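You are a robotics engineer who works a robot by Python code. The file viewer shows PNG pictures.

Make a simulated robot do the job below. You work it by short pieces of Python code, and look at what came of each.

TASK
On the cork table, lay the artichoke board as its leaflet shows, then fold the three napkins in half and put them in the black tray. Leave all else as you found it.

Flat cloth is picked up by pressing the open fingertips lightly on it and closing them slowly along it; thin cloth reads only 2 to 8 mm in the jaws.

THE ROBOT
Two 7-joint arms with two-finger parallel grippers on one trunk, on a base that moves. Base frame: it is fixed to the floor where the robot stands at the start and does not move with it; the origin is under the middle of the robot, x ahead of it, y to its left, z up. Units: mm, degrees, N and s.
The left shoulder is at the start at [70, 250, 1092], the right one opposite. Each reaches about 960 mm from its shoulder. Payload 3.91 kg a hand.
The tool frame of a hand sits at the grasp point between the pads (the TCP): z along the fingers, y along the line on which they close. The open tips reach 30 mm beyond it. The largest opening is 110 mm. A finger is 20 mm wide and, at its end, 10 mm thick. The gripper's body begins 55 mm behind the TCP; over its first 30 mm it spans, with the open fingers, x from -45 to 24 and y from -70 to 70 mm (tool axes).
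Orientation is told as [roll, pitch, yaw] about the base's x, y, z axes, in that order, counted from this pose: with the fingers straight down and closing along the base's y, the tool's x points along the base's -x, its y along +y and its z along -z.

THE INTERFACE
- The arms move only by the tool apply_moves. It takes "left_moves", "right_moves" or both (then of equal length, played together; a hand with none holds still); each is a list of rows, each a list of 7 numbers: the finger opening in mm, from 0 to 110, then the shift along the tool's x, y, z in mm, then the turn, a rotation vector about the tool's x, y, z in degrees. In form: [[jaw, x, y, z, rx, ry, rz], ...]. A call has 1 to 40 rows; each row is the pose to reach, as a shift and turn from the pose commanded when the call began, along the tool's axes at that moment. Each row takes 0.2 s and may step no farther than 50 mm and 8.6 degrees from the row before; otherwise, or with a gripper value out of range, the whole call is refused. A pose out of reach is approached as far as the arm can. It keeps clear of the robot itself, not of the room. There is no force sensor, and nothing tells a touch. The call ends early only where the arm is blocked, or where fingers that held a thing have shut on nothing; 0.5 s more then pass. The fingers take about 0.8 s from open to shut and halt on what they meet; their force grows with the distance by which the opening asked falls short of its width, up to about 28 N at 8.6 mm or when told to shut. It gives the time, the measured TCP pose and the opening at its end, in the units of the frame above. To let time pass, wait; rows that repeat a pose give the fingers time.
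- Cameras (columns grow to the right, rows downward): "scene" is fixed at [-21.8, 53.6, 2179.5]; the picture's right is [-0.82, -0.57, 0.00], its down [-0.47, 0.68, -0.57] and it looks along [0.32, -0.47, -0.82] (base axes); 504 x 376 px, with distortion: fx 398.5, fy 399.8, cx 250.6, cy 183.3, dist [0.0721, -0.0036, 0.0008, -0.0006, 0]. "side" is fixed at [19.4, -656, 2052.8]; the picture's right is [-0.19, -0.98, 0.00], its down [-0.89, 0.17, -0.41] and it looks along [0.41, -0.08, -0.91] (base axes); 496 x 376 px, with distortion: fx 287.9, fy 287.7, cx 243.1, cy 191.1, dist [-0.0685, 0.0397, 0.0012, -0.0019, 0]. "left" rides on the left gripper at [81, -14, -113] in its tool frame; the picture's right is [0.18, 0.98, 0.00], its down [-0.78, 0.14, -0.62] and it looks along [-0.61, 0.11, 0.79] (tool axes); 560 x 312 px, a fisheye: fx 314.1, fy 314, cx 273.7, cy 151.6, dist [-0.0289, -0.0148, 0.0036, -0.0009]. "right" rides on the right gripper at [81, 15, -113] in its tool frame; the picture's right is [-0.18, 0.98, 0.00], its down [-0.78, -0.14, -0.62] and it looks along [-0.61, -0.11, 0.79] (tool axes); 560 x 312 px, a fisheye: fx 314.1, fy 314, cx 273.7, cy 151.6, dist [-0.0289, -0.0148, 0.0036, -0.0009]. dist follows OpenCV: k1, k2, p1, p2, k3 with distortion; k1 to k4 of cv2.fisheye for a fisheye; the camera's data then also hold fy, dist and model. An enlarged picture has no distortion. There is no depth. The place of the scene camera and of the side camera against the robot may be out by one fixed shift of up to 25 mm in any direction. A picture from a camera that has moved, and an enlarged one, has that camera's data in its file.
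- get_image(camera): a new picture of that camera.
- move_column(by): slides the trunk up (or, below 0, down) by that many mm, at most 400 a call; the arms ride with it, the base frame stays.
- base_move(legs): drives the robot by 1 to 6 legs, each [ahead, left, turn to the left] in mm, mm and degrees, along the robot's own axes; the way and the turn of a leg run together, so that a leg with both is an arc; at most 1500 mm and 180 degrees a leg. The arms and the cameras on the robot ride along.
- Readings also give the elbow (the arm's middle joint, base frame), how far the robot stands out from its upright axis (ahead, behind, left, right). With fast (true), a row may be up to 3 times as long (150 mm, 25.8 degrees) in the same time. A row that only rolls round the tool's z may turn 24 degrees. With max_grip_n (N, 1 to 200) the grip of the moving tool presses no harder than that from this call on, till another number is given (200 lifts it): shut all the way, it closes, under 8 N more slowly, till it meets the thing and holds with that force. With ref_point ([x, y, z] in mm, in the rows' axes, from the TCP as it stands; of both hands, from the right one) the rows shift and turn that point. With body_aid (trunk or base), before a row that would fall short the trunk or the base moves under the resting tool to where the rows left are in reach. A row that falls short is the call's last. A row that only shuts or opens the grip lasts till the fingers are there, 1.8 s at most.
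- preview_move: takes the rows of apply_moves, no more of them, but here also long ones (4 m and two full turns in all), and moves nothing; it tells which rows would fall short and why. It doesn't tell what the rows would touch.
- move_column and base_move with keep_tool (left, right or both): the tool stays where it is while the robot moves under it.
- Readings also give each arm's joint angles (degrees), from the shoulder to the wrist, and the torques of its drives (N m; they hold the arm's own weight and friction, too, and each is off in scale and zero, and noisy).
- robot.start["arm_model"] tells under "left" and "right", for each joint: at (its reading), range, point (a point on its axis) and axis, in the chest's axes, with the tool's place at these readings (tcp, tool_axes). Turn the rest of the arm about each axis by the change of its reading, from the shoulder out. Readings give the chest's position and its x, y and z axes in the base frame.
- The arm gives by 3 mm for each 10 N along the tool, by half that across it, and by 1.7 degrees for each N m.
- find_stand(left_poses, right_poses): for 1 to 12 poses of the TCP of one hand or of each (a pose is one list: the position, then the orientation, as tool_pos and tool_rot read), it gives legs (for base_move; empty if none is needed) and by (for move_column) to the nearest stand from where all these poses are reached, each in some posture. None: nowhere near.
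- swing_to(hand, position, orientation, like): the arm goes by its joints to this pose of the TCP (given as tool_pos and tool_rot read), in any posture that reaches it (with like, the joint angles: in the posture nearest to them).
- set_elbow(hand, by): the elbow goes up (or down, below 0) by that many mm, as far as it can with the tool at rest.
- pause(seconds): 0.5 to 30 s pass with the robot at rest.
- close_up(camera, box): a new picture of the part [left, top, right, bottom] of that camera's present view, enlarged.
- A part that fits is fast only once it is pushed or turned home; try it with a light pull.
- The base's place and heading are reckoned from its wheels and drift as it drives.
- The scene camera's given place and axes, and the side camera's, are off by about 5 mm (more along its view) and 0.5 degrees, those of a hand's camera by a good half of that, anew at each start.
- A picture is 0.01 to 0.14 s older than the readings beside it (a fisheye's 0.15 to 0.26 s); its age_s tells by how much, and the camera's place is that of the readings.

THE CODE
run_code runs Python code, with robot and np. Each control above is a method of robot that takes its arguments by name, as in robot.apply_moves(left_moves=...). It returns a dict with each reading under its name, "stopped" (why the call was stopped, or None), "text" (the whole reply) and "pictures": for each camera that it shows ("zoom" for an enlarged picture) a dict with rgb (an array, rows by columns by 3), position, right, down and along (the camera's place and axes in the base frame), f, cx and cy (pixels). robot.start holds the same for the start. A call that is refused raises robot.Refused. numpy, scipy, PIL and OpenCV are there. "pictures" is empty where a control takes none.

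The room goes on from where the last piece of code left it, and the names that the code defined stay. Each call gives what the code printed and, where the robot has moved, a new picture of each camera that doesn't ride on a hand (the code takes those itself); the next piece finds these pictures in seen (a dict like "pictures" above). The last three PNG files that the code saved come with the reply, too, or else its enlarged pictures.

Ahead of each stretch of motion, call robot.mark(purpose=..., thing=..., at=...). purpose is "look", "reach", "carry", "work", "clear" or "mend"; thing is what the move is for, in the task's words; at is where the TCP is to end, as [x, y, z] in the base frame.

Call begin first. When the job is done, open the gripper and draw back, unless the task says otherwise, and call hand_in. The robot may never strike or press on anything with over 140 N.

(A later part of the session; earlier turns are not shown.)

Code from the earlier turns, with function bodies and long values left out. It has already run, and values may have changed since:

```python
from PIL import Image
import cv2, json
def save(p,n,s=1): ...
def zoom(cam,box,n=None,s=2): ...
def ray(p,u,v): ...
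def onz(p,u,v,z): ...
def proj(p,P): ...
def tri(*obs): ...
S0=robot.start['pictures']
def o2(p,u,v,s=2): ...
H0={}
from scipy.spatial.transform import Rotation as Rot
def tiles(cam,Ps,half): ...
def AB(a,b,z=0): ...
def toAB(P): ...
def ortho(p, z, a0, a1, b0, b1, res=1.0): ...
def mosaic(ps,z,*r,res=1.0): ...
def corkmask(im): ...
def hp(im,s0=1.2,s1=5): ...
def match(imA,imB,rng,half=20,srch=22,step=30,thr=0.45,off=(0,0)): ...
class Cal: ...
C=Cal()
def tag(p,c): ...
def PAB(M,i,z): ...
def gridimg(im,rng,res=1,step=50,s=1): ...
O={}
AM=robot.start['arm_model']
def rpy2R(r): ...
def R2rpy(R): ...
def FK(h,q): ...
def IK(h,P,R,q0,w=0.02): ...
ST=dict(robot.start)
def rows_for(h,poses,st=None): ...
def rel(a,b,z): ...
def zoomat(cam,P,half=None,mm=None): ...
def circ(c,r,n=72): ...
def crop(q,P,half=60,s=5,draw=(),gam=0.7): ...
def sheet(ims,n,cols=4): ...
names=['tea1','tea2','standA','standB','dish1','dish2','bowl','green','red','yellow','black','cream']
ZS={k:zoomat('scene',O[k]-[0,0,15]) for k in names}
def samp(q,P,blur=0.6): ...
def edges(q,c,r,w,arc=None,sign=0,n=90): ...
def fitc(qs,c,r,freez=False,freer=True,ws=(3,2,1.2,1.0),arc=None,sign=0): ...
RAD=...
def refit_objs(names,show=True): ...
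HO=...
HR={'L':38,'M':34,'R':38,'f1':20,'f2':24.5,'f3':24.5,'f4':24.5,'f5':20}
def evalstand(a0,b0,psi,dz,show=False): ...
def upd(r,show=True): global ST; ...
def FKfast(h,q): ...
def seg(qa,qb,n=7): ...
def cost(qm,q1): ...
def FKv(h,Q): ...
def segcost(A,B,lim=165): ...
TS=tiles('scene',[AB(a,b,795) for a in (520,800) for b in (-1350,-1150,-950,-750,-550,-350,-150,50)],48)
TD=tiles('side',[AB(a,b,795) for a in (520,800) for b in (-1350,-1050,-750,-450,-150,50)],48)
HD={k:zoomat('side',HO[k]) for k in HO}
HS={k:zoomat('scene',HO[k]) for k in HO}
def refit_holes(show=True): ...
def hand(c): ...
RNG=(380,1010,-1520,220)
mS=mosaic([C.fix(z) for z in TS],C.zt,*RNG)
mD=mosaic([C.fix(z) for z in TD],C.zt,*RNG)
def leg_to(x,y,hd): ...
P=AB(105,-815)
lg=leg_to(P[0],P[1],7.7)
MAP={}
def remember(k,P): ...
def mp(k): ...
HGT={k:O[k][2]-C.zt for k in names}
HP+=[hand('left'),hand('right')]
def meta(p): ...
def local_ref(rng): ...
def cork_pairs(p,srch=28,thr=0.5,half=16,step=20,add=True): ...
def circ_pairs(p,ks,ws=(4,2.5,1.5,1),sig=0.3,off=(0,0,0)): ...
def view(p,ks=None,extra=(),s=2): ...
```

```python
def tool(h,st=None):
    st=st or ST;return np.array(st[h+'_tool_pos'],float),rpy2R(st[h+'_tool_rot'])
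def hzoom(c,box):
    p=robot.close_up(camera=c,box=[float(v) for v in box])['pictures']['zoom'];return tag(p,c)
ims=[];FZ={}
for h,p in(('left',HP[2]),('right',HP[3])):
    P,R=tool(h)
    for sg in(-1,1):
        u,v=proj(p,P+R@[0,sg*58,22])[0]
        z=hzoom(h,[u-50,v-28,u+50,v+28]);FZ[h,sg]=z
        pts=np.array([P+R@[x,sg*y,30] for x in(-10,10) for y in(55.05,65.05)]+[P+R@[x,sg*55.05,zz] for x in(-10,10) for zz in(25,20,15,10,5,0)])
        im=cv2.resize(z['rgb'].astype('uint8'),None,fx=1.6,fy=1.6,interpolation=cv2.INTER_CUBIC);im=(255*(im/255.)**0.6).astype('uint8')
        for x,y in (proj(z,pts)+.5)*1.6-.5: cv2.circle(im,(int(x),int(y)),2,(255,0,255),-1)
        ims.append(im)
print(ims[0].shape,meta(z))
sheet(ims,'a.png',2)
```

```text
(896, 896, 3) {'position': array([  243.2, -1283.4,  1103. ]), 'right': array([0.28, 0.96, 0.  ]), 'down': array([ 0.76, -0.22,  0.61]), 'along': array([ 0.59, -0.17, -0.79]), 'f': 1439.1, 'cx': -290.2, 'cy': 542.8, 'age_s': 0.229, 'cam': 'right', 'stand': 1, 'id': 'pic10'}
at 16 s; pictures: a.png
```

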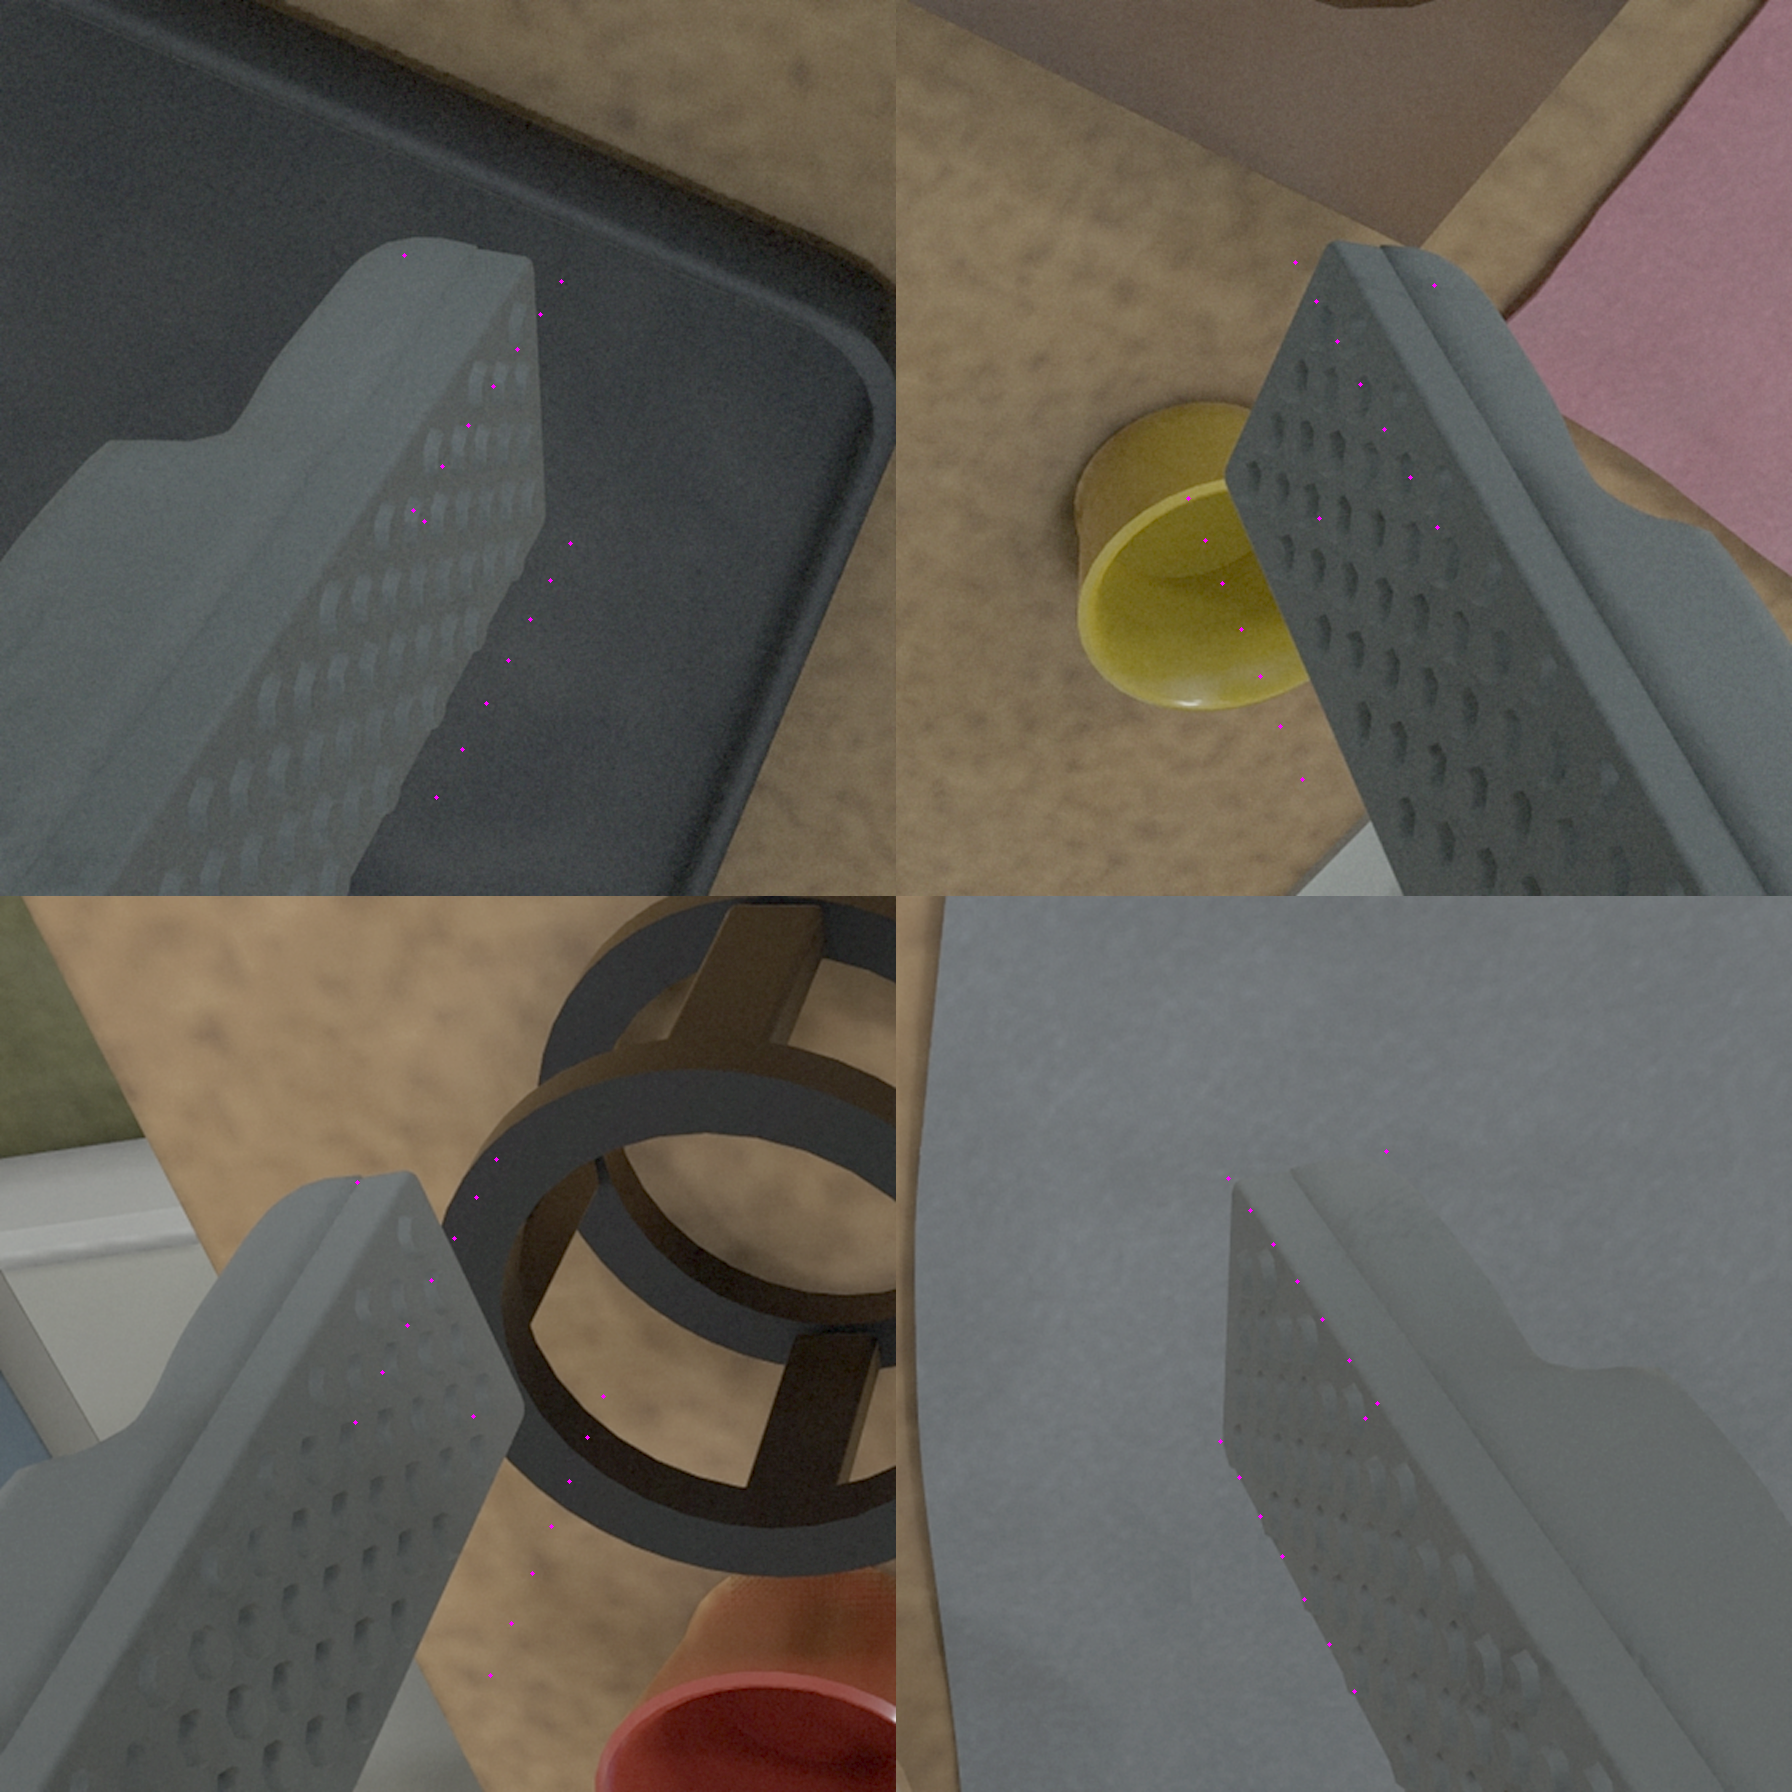

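```python
def jac(h,st,o,q=None):
    q=np.array(st[h+'_joint angles']) if q is None else q
    CA=np.array(st['chest axes']).T;cp=np.array(st['chest position'])
    m=AM[h];R=np.eye(3);t=np.zeros(3);J=np.zeros((6,7))
    for i in range(7):
        p=np.array(m['point'][i]);ax=np.array(m['axis'][i]);ax=ax/np.linalg.norm(ax)
        w=CA@R@ax;pt=CA@(R@p+t)+cp;J[:3,i]=np.cross(w,o-pt);J[3:,i]=w
        Ri=Rot.from_rotvec(ax*np.radians(q[i]-m['at'][i])).as_matrix();t=t+R@(p-Ri@p);R=R@Ri
    return J,CA
def tag(p,c):
    p['cam']=c;p['stand']=C.cur;C.npic+=1;p['id']='pic%d'%C.npic
    p['J'],p['CA']=jac(c,ST,np.array(p['position']));p['tool']=tool(c);p['w']=ST[c+'_gripper_width'];return p
st11=dict(ST);st11['chest position']=[1.1,-0.5,1195.8];st11['chest axes']=np.eye(3)
JJ={}
for p,st in((H0['left'],robot.start),(HP[0],st11),(HP[1],st11),(HP[2],ST),(HP[3],ST)):
    p['J'],p['CA']=jac(p['cam'],st,np.array(p['position']));JJ[p['id']]=(p['J'],p['CA'])
for pr in C.pairs:
    if pr[0].get('id') in JJ: pr[0]['J'],pr[0]['CA']=JJ[pr[0]['id']]
for h in('left','right'): C.add(h+'_q',7,np.radians(0.17));C.add(h+'_a',3,1.5)
C.add('gap',1,3)
for k in C.sig:
    if k.startswith('pic'): C.sig[k]=(np.zeros(3)+(0.8 if k.endswith('_p') else np.radians(0.12)),np.zeros(3))
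def rv(v):
    a=np.sqrt(v@v)+1e-12;K=np.array([[0,-v[2],v[1]],[v[2],0,-v[0]],[-v[1],v[0],0]])/a
    return np.eye(3)+np.sin(a)*K+(1-np.cos(a))*K@K
def mount(p,par):
    c=p['cam']
    if 'A0' not in p:
        A=np.stack([p['right'],p['down'],p['along']],1).astype(float);U,_,Vt=np.linalg.svd(A);p['A0']=U@Vt
    A=p['A0'];return np.array(p['position'],float)+A@par[c+'_p'],A@rv(par[c+'_r'])
def pose(s,p,par):
    c=p['cam'];o,A=mount(p,par)
    if c in('scene','side'): return o+par['shift'],A
    d=p['J']@par[c+'_q'];o=o+d[:3]+p['CA']@par[c+'_a'];w=d[3:];k=p.get('id')
    if k and k+'_p' in par: o=o+par[k+'_p'];w=w+par[k+'_r']
    R,t=s.standT(p['stand'],par);return R@o+t,R@rv(w)@A
Cal.pose=pose
def reg(s,p):
    if p['cam'] in('left','right') and p['id']+'_p' not in s.par: s.add(p['id']+'_p',3,0.8);s.add(p['id']+'_r',3,np.radians(0.12))
Cal.reg=reg
def loc(p):
    q=dict(p);o,A=mount(p,C.par);q.update(position=o,right=A[:,0],down=A[:,1],along=A[:,2]);return q
def told(p,P):
    a=C.fix(meta(p));b=loc(meta(p));Aa=np.stack([a['right'],a['down'],a['along']],1);Ab=np.stack([b['right'],b['down'],b['along']],1)
    return b['position']+Ab@Aa.T@(np.array(P)-a['position'])
FOBS=[]
def addfinger(z,h,sg,x,u,v,w,tl):
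    FOBS.append((meta(z),tl,np.array([x,sg*w/2,30.]),sg,np.array([(u-z['cx'])/z['f'],(v-z['cy'])/z['f']])))
for (h,sg),(n_,f_) in {('left',-1):((532,258),(546,521)),('left',1):((437,240),(329,475)),('right',-1):((413,275),(525,514)),('right',1):((337,288),(327,554))}.items():
    for x,(u,v) in((10,n_),(-10,f_)): addfinger(FZ[h,sg],h,sg,x,(u+.5)/1.6-.5,(v+.5)/1.6-.5,110.1,tool(h))
def fres(s,par):
    out=[]
    for z,(P,R),X,sg,xy in FOBS:
        o,A=mount(z,par);c=A.T@(P+R@(X+[0,sg*par['gap'][0],0])-o);out.append((c[:2]/c[2]-xy)*c[2]/0.35)
    return np.concatenate(out)
C.extra=[fres]
# radii as map quantities too: scale with the map
d_ref=np.linalg.norm(O['tea1']-O['tea2']);RAD0=dict(RAD)
def rescale():
    s=np.linalg.norm(mp('tea1')-mp('tea2'))/d_ref
    for k in RAD0: RAD[k]=RAD0[k]*s
    return s
C.solve();print(rescale())
circ_pairs(HP[2],['tea1','L']);circ_pairs(HP[3],['tea2','dish1','dish2'])
C.solve();print(rescale())
print('tea1',mp('tea1'),told(HP[2],mp('tea1')),'tea2',mp('tea2'),told(HP[3],mp('tea2')))
```

```text
scene_r [ 0.21  0.39 -0.18] +- [0.04 0.11 0.12]
scene_p [ 3.62 -0.87  7.49] +- [3.01 2.99 4.81]
side_r [-0.04 -0.02  0.15] +- [0.09 0.08 0.14]
side_p [-3.69 -0.2   2.29] +- [3.15 2.95 4.48]
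shift [ -5.45  -2.41 -18.96] +- [3.88 3.65 5.42]
zt [803.9] +- [2.51]
left_r [ 0.03 -0.11  0.23] +- [0.18 0.18 0.13]
left_p [-0.2   1.76 -0.78] +- [0.6  0.58 1.41]
right_r [ 0.03 -0.03 -0.18] +- [0.19 0.18 0.13]
right_p [ 2.94 -0.85  1.64] +- [0.61 0.61 1.39]
st1 [-1.94  0.17 -0.  ] +- [2.27 3.77 0.  ]
left_q [ 0.  0.  0. -0.  0. -0. -0.] +- [0. 0. 0. 0. 0. 0. 0.]
left_a [-0.04  1.03  1.45] +- [1.37 1.4  1.3 ]
right_q [-0.  0. -0. -0. -0. -0.  0.] +- [0. 0. 0. 0. 0. 0. 0.]
right_a [ 0.12 -0.99 -1.16] +- [1.37 1.4  1.3 ]
gap [2.42] +- [0.5]
med res [0.14, 0.16, 0.29, 0.24, 0.19, 0.13, 0.26]
0.9859844980928768
   tea1 d [-0.1 -0.2  0. ] r 19.0 18.7 0.07
   L d [ 0.  -0.2  0. ] r 38.2 38.1 0.08
   tea2 d [0.1 0.2 0. ] r 18.5 18.8 0.08
   dish1 d [-0.1 -0.3  0. ] r 36.1 35.9 0.09
   dish2 d [-0.1 -0.2  0. ] r 36.0 35.9 0.01
scene_r [ 0.21  0.38 -0.17] +- [0.04 0.1  0.12]
scene_p [ 3.47 -0.75  6.99] +- [3.   2.98 4.75]
side_r [-0.03 -0.03  0.15] +- [0.09 0.08 0.14]
side_p [-3.4  -0.2   2.26] +- [3.12 2.94 4.47]
shift [ -5.86  -2.68 -18.33] +- [3.8  3.63 5.33]
zt [803.48] +- [2.39]
left_r [ 0.04 -0.12  0.24] +- [0.18 0.18 0.13]
left_p [-0.14  1.79 -0.72] +- [0.6  0.58 1.41]
right_r [ 0.03 -0.02 -0.18] +- [0.19 0.18 0.13]
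right_p [ 2.91 -0.87  1.69] +- [0.59 0.6  1.39]
st1 [-1.98 -0.45 -0.  ] +- [2.25 3.58 0.  ]
left_q [ 0.  0.  0. -0.  0. -0. -0.] +- [0. 0. 0. 0. 0. 0. 0.]
left_a [0.05 1.19 1.5 ] +- [1.37 1.39 1.3 ]
right_q [-0.  0. -0. -0. -0. -0.  0.] +- [0. 0. 0. 0. 0. 0. 0.]
right_a [ 0.04 -1.15 -1.22] +- [1.36 1.39 1.3 ]
gap [2.4] +- [0.5]
med res [0.13, 0.16, 0.28, 0.25, 0.18, 0.12, 0.32, 0.27, 0.46, 0.39, 0.33, 0.26]
0.9868788363527863
tea1 [ 621.24 -733.66  819.48] [ 620.05 -735.85  816.29] tea2 [  308.76 -1284.8    819.1 ] [  309.8  -1281.28   820.92]
at 16 s; pictures: none, as the robot has not moved
```

```python
from scipy.spatial.transform import Slerp
CMD={h:tool(h) for h in('left','right')};JAW={'left':110.,'right':110.}
def Ry(yaw): return rpy2R([0,0,yaw])
def ref(h):
    P,R=tool(h)
    return (P,R) if np.linalg.norm(P-CMD[h][0])<1.6 else CMD[h]
def curve(pts,rad):
    pts=[np.array(p,float) for p in pts];out=[pts[0]]
    for i in range(1,len(pts)-1):
        a,b,c=pts[i-1],pts[i],pts[i+1];la=np.linalg.norm(b-a);lc=np.linalg.norm(c-b)
        if la<1e-6 or lc<1e-6: continue
        r_=rad[i-1] if np.ndim(rad) else rad
        ra=min(r_,la*(0.75 if i==1 else 0.5));rc=min(r_,lc*(0.75 if i==len(pts)-2 else 0.5))
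        p0=b+(a-b)*ra/la;p2=b+(c-b)*rc/lc
        for t in np.linspace(0,1,12): out.append((1-t)**2*p0+2*t*(1-t)*b+t*t*p2)
    out.append(pts[-1]);out=np.array(out);s=np.r_[0,np.cumsum(np.linalg.norm(np.diff(out,axis=0),axis=1))]
    return out,s
def plan(h,wps,R=None,jaw=None,v=44,acc=16,v0=8,v1=6,rad=60,n=None,rw=(0.1,0.85),jw=(0.0,0.7),start=None):
    P0,Rs=ref(h) if start is None else start[1:];j0=JAW[h] if start is None else start[0]
    R=Rs if R is None else R;jaw=j0 if jaw is None else jaw
    pts,s=curve([P0]+list(wps),rad);L=max(s[-1],1e-3)
    x=np.linspace(0,L,400);vv=np.minimum(v,np.minimum(np.sqrt(v0**2+2*acc*x),np.sqrt(v1**2+2*acc*(L-x))))
    t=np.r_[0,np.cumsum(np.diff(x)/(0.5*(vv[1:]+vv[:-1])))]
    ang=np.degrees(Rot.from_matrix(Rs.T@R).magnitude())
    nn=max(int(np.ceil(t[-1])),int(np.ceil(ang*1.25/8.0/(rw[1]-rw[0]))),1,n or 0)
    sl=Slerp([0,1],Rot.from_matrix([Rs,R]));out=[]
    for k in range(1,nn+1):
        f=k/nn;d=np.interp(f*t[-1],t,x);u=np.clip((f-rw[0])/(rw[1]-rw[0]),0,1);u=0.5*u+0.5*u*u*(3-2*u)
        j=j0+(jaw-j0)*np.clip((f-jw[0])/max(jw[1]-jw[0],1e-6),0,1)
        out.append((float(j),np.array([np.interp(d,s,pts[:,i]) for i in range(3)]),sl(u).as_matrix()))
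    return out
def torows(h,poses):
    P0,Rr=ref(h)
    return [[float(np.clip(j,0,110))]+[float(v) for v in Rr.T@(P-P0)]+[float(v) for v in np.degrees(Rot.from_matrix(Rr.T@R).as_rotvec())] for j,P,R in poses]
def run(left=None,right=None,preview=False,show=True,**kw):
    d={h:list(p) for h,p in(('left',left),('right',right)) if p}
    n=max(len(p) for p in d.values())
    for p in d.values(): p+= [p[-1]]*(n-len(p))
    rows={h:torows(h,p) for h,p in d.items()}
    if preview:
        r=robot.preview_move(**{h+'_moves':x for h,x in rows.items()});print('preview',n,r['text']);return r
    r=robot.apply_moves(**{h+'_moves':x for h,x in rows.items()},**kw)
    upd(r,False)
    for h,x in rows.items():
        P,R=CMD[h];CMD[h]=(P+R@np.array(x[-1][1:4]),R@rv(np.radians(x[-1][4:])));JAW[h]=x[-1][0]
        e=tool(h)[0]-d[h][-1][1]
        if show: print(h,'rows',n,'at',tool(h)[0],np.array(ST[h+'_tool_rot']),'err',e.round(1),'cmd-meas',(CMD[h][0]-tool(h)[0]).round(1),'w',ST[h+'_gripper_width'],np.round(ST[h+'_joint angles']).astype(int))
    extra=[l for l in r['text'].split('\n') if not any(l.startswith(s_) for s_ in('t:','left_','right_','trunk','robot x','stands','chest'))]
    if r['stopped'] or extra: print('!!',r['stopped'],extra)
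    return r
def both(fl,fr):
    a=fl(None);b=fr(None);n=max(len(a),len(b));return dict(left=fl(n),right=fr(n))
def mark(p,t,P): robot.mark(purpose=p,thing=t,at=[round(float(v),1) for v in P])
# recess depths
for k in('L','R'):
    c,r,e=fitc([C.fix(HD[k]),C.fix(HS[k])],mp(k)-[0,0,5],20.5,freez=True,ws=(2,1.5,1));print(k,'inner',(c-mp(k)).round(1),r,e)
tl=told(HP[2],mp('tea1'));tr=told(HP[3],mp('tea2'))
mark('reach','tealights',tr+[0,0,21])
mv=both(lambda n:plan('left',[tl+[0,0,130],tl+[0,0,70]],Ry(0),64,n=n),lambda n:plan('right',[tr+[0,0,70]],Ry(-7),64,n=n))
run(**mv,preview=True)
run(**mv)
pl,pr=hand('left'),hand('right')
sheet([view(pl),view(pr)],'a.png',1)
```

```text
L inner [ 0.  -0.  -6.4] 20.941797612891836 0.06379172718718172
R inner [-0.   0.1 -6.3] 20.84031214626231 0.06773098085475665
preview 8 every row is in reach
left rows 8 at [ 618.2 -736.4  886.2] [0.1 0.  0.1] err [-1.9 -0.5 -0.1] cmd-meas [1.9 0.5 0.1] w 64.2 [ 81  15 -95  82  82 -82  60]
right rows 8 at [  310.4 -1282.4   890.8] [ 0.2  0.  -7. ] err [ 0.6 -1.1 -0.1] cmd-meas [-0.6  1.1  0.1] w 64.0 [  75  117 -104  139   73  -67   40]
!! None ["left joints allow a turn about the tool's z of: [230.0, -110.0]", "right joints allow a turn about the tool's z of: [130.0, -210.0]"]
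at 18 s; pictures: scene, side, a.png
```

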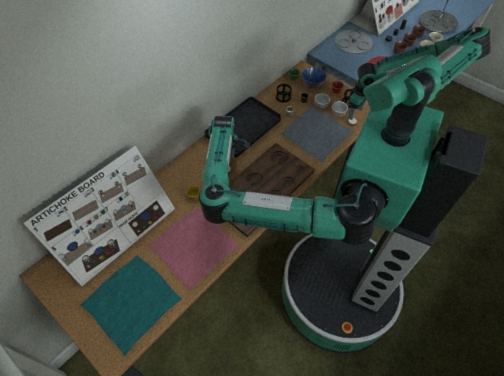

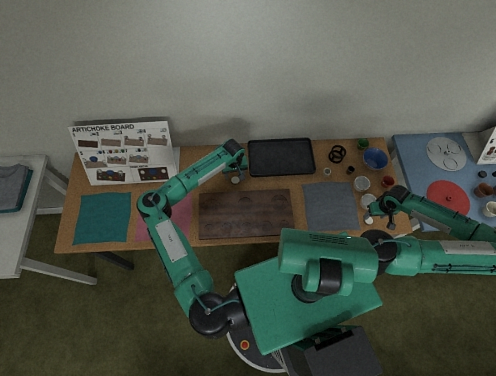

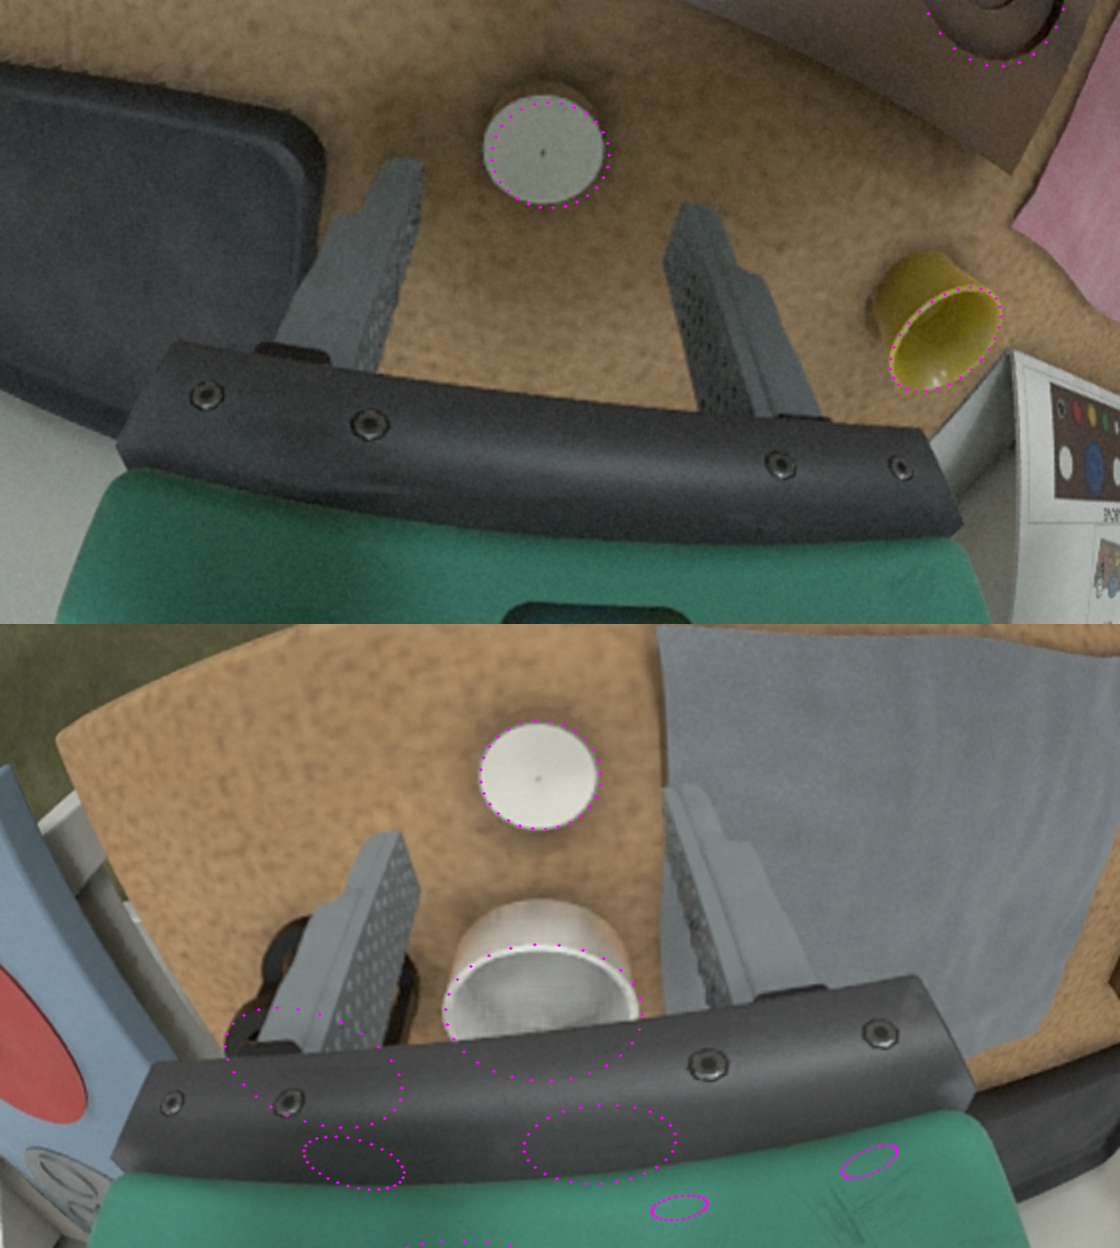

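```python
def hand(c):
    r=robot.get_image(camera=c);upd(r,False);return tag(r['pictures'][c],c)
pl,pr=hand('left'),hand('right');print(ST['t'],tool('left')[0],tool('right')[0])
for p in(pl,pr): cork_pairs(p,srch=12)
circ_pairs(pl,['tea1','yellow']);circ_pairs(pr,['tea2'])
ims=[]
for h,p in(('left',pl),('right',pr)):
    P,R=tool(h);w=ST[h+'_gripper_width']
    for sg in(-1,1):
        u,v=proj(p,P+R@[0,sg*35,25])[0]
        z=hzoom(h,[u-46,v-26,u+46,v+26]);FZ[h,sg]=z
        pts=np.array([P+R@[x,sg*(w/2+C.par['gap'][0]),zz] for x in(-10,10) for zz in(30,20,10)])
        im=(255*(z['rgb']/255.)**0.6).astype('uint8')
        for x,y in proj(loc(z),pts): cv2.circle(im,(int(round(x)),int(round(y))),1,(255,0,255),-1)
        ims.append(im)
sheet(ims,'a.png',2)
C.solve(False);print(C.zt,C.sd['zt'],rescale(),[round(float(np.median(abs(x))),2) for x in C.res(C.par,True)][-8:])
print(told(pl,mp('tea1')),told(pr,mp('tea2')),tl,tr)
```

```text
18.2 [ 618.2 -736.4  886.2] [  310.4 -1282.4   890.8]
pic13 left cork 15 off(ab) [1.  2.3]
pic14 right cork 31 off(ab) [0.  0.3]
   tea1 d [-1.7 -2.8  0. ] r 19.2 18.7 0.01
   yellow d [0.4 0.9 0. ] r 27.7 28.8 0.08
   tea2 d [ 0.2 -1.   0. ] r 18.3 18.8 0.0
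805.5809638569212 [2.06] 0.9819415084603922 [0.61, 0.3, 0.17, 0.12, 0.1, 5.51, 0.49, 0.17]
[ 617.51 -738.79  818.97] [  309.04 -1282.38   821.71] [ 620.05 -735.85  816.29] [  309.8  -1281.28   820.92]
at 18 s; pictures: a.png
```

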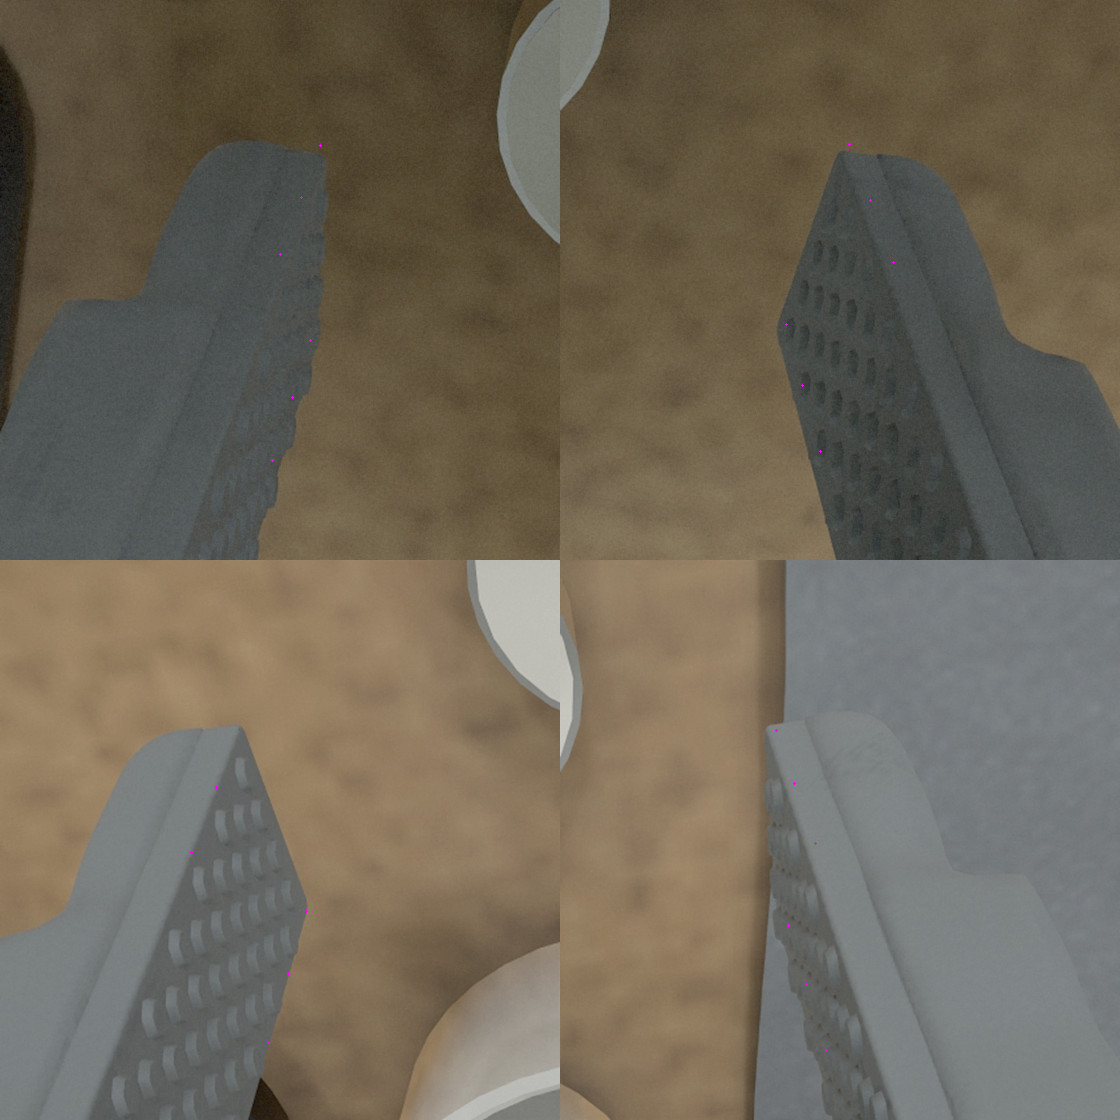

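```python
del C.pairs[-2]
for h,sg,x,u,v in[('left',-1,10,325,152),('left',1,10,278,151),('left',1,-10,217,329),('right',-1,10,241,164),('right',-1,-10,308,350),('right',1,10,207,169)]:
    addfinger(FZ[h,sg],h,sg,x,u,v,ST[h+'_gripper_width'],tool(h))
C.solve();print(C.zt,rescale(),fres(C,C.par).round(1))
tl,tr=told(pl,mp('tea1')),told(pr,mp('tea2'));print(tl,tr,mp('tea1')[2]-C.zt)
print(told(pl,mp('tea1')*[1,1,0]+[0,0,C.zt]),told(pr,mp('tea2')*[1,1,0]+[0,0,C.zt]))
```

```text
scene_r [ 0.21  0.38 -0.19] +- [0.04 0.1  0.12]
scene_p [ 4.09 -1.28  8.94] +- [2.97 2.94 4.61]
side_r [-0.04 -0.03  0.13] +- [0.09 0.08 0.13]
side_p [-4.44 -0.16  2.92] +- [3.03 2.93 4.46]
shift [ -4.1   -2.69 -22.25] +- [3.71 3.59 5.01]
zt [803.34] +- [1.86]
left_r [ 0.01 -0.16  0.2 ] +- [0.16 0.17 0.13]
left_p [0.13 1.26 0.72] +- [0.53 0.51 1.02]
right_r [-0.   -0.13 -0.22] +- [0.18 0.16 0.12]
right_p [ 3.32 -1.14  3.4 ] +- [0.51 0.55 0.98]
st1 [-1.66  2.86 -0.  ] +- [2.15 2.79 0.  ]
left_q [ 0.  0.  0. -0.  0.  0. -0.] +- [0. 0. 0. 0. 0. 0. 0.]
left_a [-0.06  0.63  0.93] +- [1.34 1.35 1.27]
right_q [-0.  0. -0. -0. -0. -0.  0.] +- [0. 0. 0. 0. 0. 0. 0.]
right_a [ 0.13 -0.59 -0.6 ] +- [1.34 1.35 1.27]
gap [1.7] +- [0.3]
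med res [0.14, 0.18, 0.25, 0.29, 0.22, 0.15, 0.14, 0.18, 0.65, 0.56, 0.26, 0.17, 0.12, 0.11, 0.49, 0.44]
803.3421448770092 0.9833124026608322 [ 0.4  0.2  0.1  0.6 -1.1  0.6 -1.2  1.5 -0.2 -0.2  0.3  0.2 -0.4 -0.7 -0.4 -0.1 -0.5 -1.   1.4 -1.5  0.7 -0.5 -0.1  0.7  0.1  0.1  0.9 -0.1]
[ 618.38 -738.5   816.72] [  310.22 -1282.73   819.66] 15.950924287538442
[ 618.32 -738.47  800.77] [  310.27 -1282.66   804.1 ]
at 18 s; pictures: none, as the robot has not moved
```

```python
def run(left=None,right=None,preview=False,show=True,**kw):
    d={h:list(p) for h,p in(('left',left),('right',right)) if p}
    n=max(len(p) for p in d.values())
    for p in d.values(): p+= [p[-1]]*(n-len(p))
    rows={h:torows(h,p) for h,p in d.items()}
    if preview:
        r=robot.preview_move(**{h+'_moves':x for h,x in rows.items()});print('preview',n,r['text']);return r['text'].startswith('every row')
    r=robot.apply_moves(**{h+'_moves':x for h,x in rows.items()},**kw)
    upd(r,False)
    for h,x in rows.items():
        P,R=CMD[h];CMD[h]=(P+R@np.array(x[-1][1:4]),R@rv(np.radians(x[-1][4:])));JAW[h]=x[-1][0]
        e=tool(h)[0]-d[h][-1][1]
        if show: print(h,'rows',n,'at',tool(h)[0],np.array(ST[h+'_tool_rot']),'err',e.round(1),'cmd-meas',(CMD[h][0]-tool(h)[0]).round(1),'w',ST[h+'_gripper_width'],np.round(ST[h+'_joint angles']).astype(int))
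    extra=[l for l in r['text'].split('\n') if not any(l.startswith(s_) for s_ in('t:','left_','right_','trunk','robot x','stands','chest','left joints allow','right joints allow'))]
    if r['stopped'] or extra: print('!!',r['stopped'],extra)
    return r
def ref(h): return CMD[h]
def setjaw(p,j): return p+[(float(j),p[-1][1],p[-1][2])]
mark('reach','tealights',tr+[0,0,21.5])
mv=both(lambda n:plan('left',[tl+[0,0,21.5]],Ry(0),52,n=n,v1=3),lambda n:plan('right',[tr+[0,0,21.5]],Ry(-7),52,n=n,v1=3))
run(left=setjaw(mv['left'],0),right=setjaw(mv['right'],0),max_grip_n=12)
gl,gr=hand('left'),hand('right')
sheet([view(gl,['tea1']),view(gr,['tea2'])],'a.png',1)
```

```text
left rows 4 at [ 617.5 -739.   838. ] [0.1 0.2 0.1] err [-0.9 -0.5 -0.2] cmd-meas [0.9 0.5 0.2] w 36.6 [ 77  14 -96  79  80 -78  59]
right rows 4 at [  310.4 -1283.5   840.8] [ 0.2  0.1 -7.1] err [ 0.2 -0.8 -0.4] cmd-meas [-0.2  0.8  0.4] w 36.6 [  72  112 -112  135   66  -59   45]
at 20 s; pictures: scene, side, a.png
```

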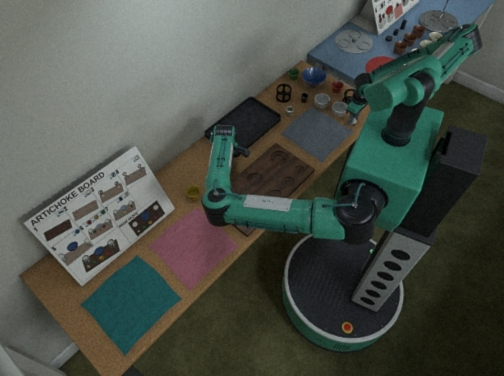

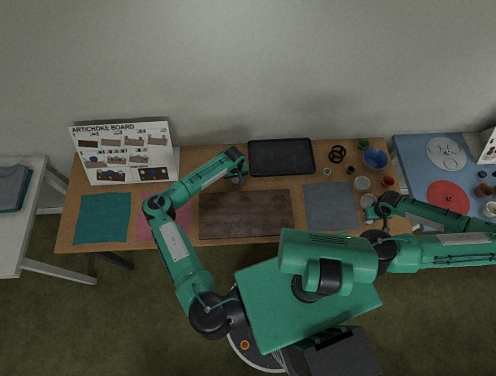

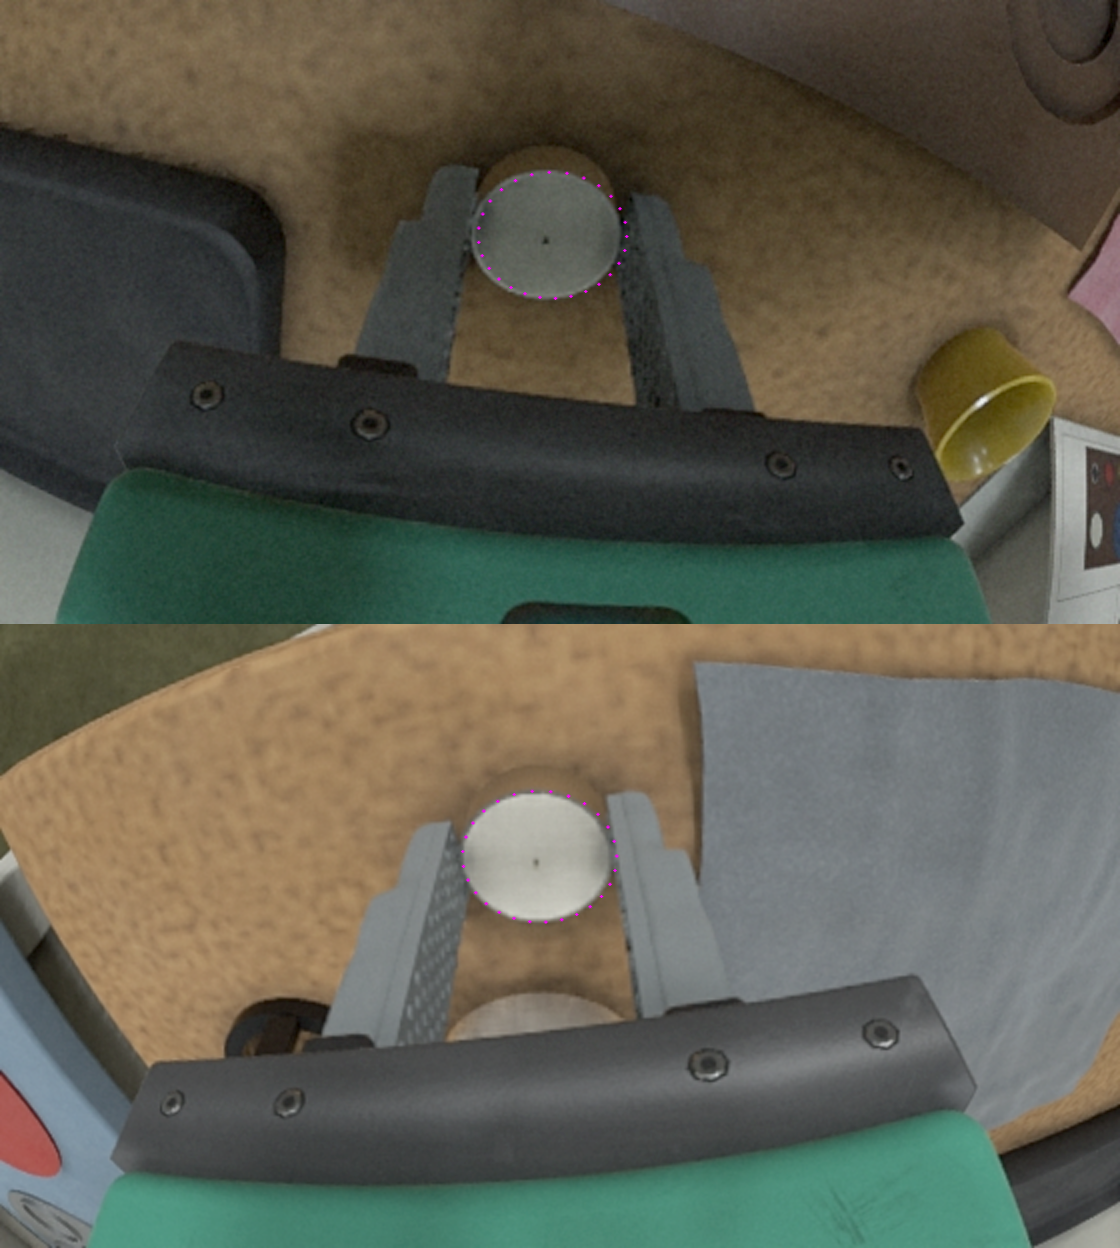

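```python
for p in(gl,gr): cork_pairs(p,srch=10)
C.solve(False);rescale();print(C.zt)
HELD={}
def held(p,k,ws=(3,2,1.2,1),arc=None,c0=None):
    c0=told(p,mp(k)) if c0 is None else c0
    c,r,e=fitc([loc(p)],c0,RAD[k],ws=ws,arc=arc);P,R=p['tool'];X=R.T@(c-P);HELD[p['cam']]=X
    print('held',k,'in tool',X.round(2),'r',round(r,2),round(RAD[k],2),round(e,2));return X
held(gl,'tea1');held(gr,'tea2')
def pred(h,P):  # told position of a map point, from the arm's error model at the posture there
    st=dict(ST);CA=np.array(ST['chest axes']).T;cp=np.array(ST['chest position'])
    q,e=IK(h,CA.T@(np.array(P)+[0,0,25]-cp),CA.T@CMD[h][1],ST[h+'_joint angles'])
    J,_=jac(h,ST,np.array(P),q);return np.array(P)-(J@C.par[h+'_q'])[:3]-CA@C.par[h+'_a']
hl,hr=pred('left',mp('L')),pred('right',mp('R'));print(hl,hr,mp('L'),mp('R'))
mark('carry','tealights',hr+[0,0,28])
up=np.array([0,0,1.])
mv=both(lambda n:plan('left',[CMD['left'][0]+65*up,hl+82*up,hl+62*up],n=n,rad=40),lambda n:plan('right',[CMD['right'][0]+65*up,hr+85*up,hr+62*up],Ry(0),n=n,rad=50))
if run(**mv,preview=True): run(**mv)
pl,pr=hand('left'),hand('right')
sheet([view(pl,list(HO)),view(pr,list(HO))],'a.png',1)
```

```text
pic19 left cork 9 off(ab) [-0.3  1.7]
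pic20 right cork 35 off(ab) [ 0.4 -0.8]
802.8008237258771
held tea1 in tool [-2.42 -0.31 22.05] r 19.01 18.65 0.08
held tea2 in tool [ 0.02 -0.16 21.53] r 18.24 18.78 0.09
[ 508.18 -605.79  819.92] [ 466.9  -907.5   824.04] [ 509.72 -604.07  822.35] [ 468.04 -910.04  822.13]
preview 13 every row is in reach
left rows 13 at [ 506.2 -605.3  882.1] [0.2 0.  0.1] err [-2.   0.5  0.2] cmd-meas [ 2.  -0.5 -0.2] w 36.6 [ 81  39 -97 110  78 -80  63]
right rows 13 at [ 467.4 -907.8  886.3] [ 0.2  0.  -0.2] err [ 0.5 -0.3  0.3] cmd-meas [-0.5  0.3 -0.3] w 36.6 [ 78  43 -97 124  74 -82  92]
at 23 s; pictures: scene, side, a.png
```

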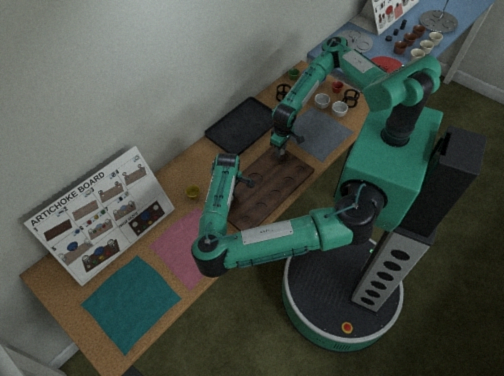

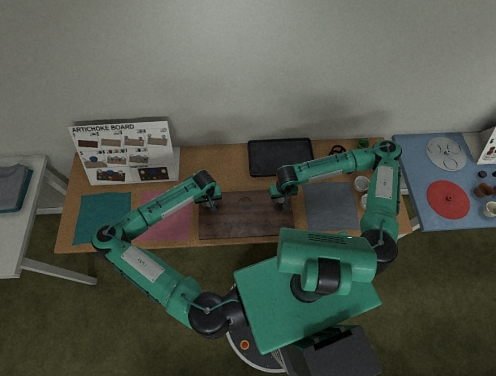

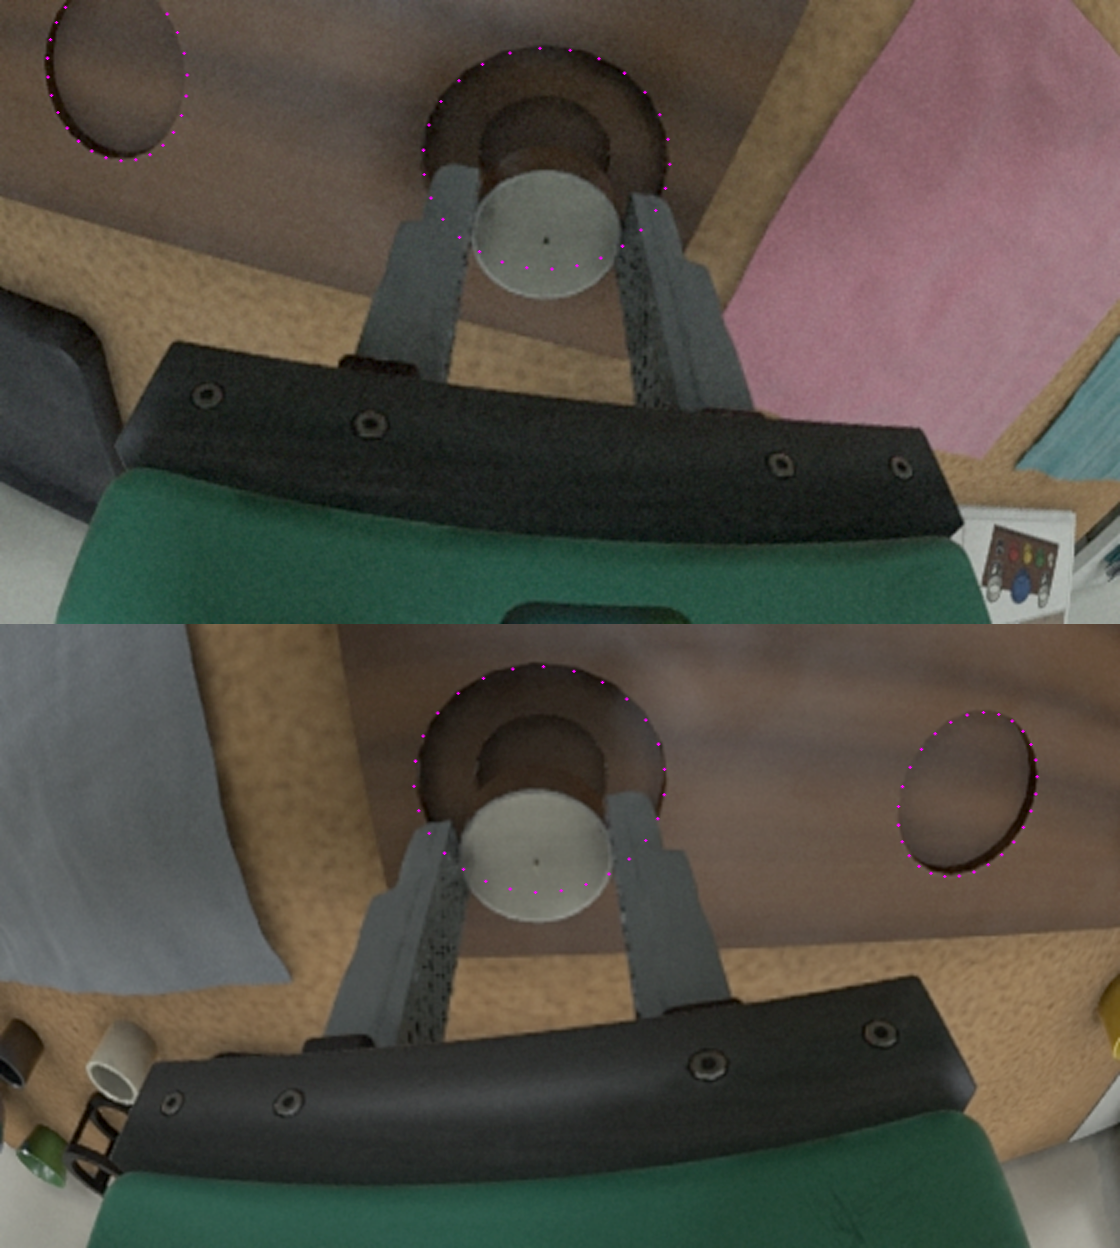

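```python
def circ_pairs(p,ks,ws=(3,2,1.2,1),sig=0.3,arc=None,freer=True):
    q=C.fix(p)
    for k in ks:
        P=mp(k);c,r,e=fitc([q],P,RAD[k],freer=freer,ws=ws,arc=arc)
        ok=e<0.3 and abs(r-RAD[k])<0.8
        print('  ',k,'d',(c-P).round(1),'r',round(r,1),round(RAD[k],1),round(e,2),ok)
        if ok: C.addpairs(meta(p),q,c[None],meta(S0['side']),C.fix(S0['side']),P[None],h=P[2]-C.zt,sig=sig)
for p,k in((pl,'L'),(pr,'R')):
    cork_pairs(p,srch=10,half=14,step=14);circ_pairs(p,[k],arc=(85,275));circ_pairs(p,['M'])
C.solve(False);rescale();print(C.zt,[round(float(np.median(abs(x))),2) for x in C.res(C.par,True)][-7:])
hl,hr=told(pl,mp('L')),told(pr,mp('R'));print(hl,hr)
for p,hh in((pl,hl),(pr,hr)):
    print(fitc([loc(p)],hh,RAD['L'],arc=(85,275)),fitc([loc(p)],hh-[0,0,6.3],20.6,arc=(110,250),ws=(1.5,1,1),freer=False))
held(pl,'tea1',c0=tool('left')[0]+tool('left')[1]@HELD['left']);held(pr,'tea2',c0=tool('right')[0]+tool('right')[1]@HELD['right'])
```

```text
pic21 left cork 22 off(ab) [0.8 1.7]
   L d [-0.9 -0.7  0. ] r 37.8 38.1 0.09 True
   M d [-1.  -1.2  0. ] r 33.7 33.6 0.01 True
pic22 right cork 59 off(ab) [1.4 0.3]
   R d [-1.3  0.9  0. ] r 37.5 38.0 0.08 True
   M d [-1.2 -0.4  0. ] r 33.3 33.6 0.02 True
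803.0038688362175 [0.14, 0.39, 0.2, 0.2, 0.44, 0.33, 0.43]
[ 507.1  -606.64  820.4 ] [ 466.17 -906.91  822.07]
(array([ 507.1 , -606.43,  820.4 ]), np.float64(37.72610535243776), 0.09232453903268373) (array([ 507.27, -606.46,  814.1 ]), 20.6, 0.09396228711876908)
(array([ 466.36, -906.83,  822.07]), np.float64(37.927330758679965), 0.08943270974835008) (array([ 466.43, -906.98,  815.77]), 20.6, 0.09209095479228101)
held tea1 in tool [-2.68 -0.56 22.05] r 19.02 18.63 0.07
held tea2 in tool [ 0.47 -0.03 21.53] r 18.99 18.75 0.08
at 23 s; pictures: none, as the robot has not moved
```

```python
def bias(h): b=CMD[h][0]-tool(h)[0];b[2]=0;return b
def tcp_for(h,P): return np.array(P)-tool(h)[1]@HELD[h]+bias(h)*0.8
Tl,Tr=tcp_for('left',hl+6.8*up),tcp_for('right',hr+6.8*up);print(Tl,Tr)
mark('carry','tealights',Tr)
mv=both(lambda n:plan('left',[Tl+14*up,Tl],n=n,v1=2,acc=8,rad=8),lambda n:plan('right',[Tr+14*up,Tr],n=n,v1=2,acc=8,rad=8))
run(**mv)
pl,pr=hand('left'),hand('right')
for h,p,k,hh in(('left',pl,'tea1',hl),('right',pr,'tea2',hr)):
    P,R=tool(h);print(h,'obj-hole',(P+R@HELD[h]-hh).round(1));X0=HELD[h].copy();held(p,k,c0=P+R@X0)
    print(fitc([loc(p)],hh,RAD['L'],arc=(100,260)))
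sheet([view(pl,list(HO)),view(pr,list(HO))],'a.png',1)
```

```text
[ 506.   -606.55  849.25] [ 466.25 -906.72  850.4 ]
left rows 4 at [ 504.4 -606.4  849. ] [0.2 0.  0. ] err [-1.6  0.2 -0.2] cmd-meas [ 1.6 -0.2  0.2] w 36.6 [ 78  39 -99 108  75 -77  64]
right rows 4 at [ 466.7 -907.   851.9] [ 0.2  0.  -0.2] err [ 0.5 -0.3  1.5] cmd-meas [-0.5  0.3 -1.5] w 36.6 [ 75  42 -99 122  70 -80  91]
left obj-hole [-0.  -0.2  6.6]
held tea1 in tool [-2.88 -0.31 22.05] r 19.12 18.63 0.09
(array([ 505.18, -606.9 ,  820.4 ]), np.float64(36.92149461605956), 0.0936798327047822)
right obj-hole [ 0.1 -0.   8.3]
held tea2 in tool [ 0.18  0.11 21.53] r 19.06 18.75 0.1
(array([ 466.49, -906.63,  822.07]), np.float64(37.797268550632786), 0.09661394989062885)
at 25 s; pictures: scene, side, a.png
```

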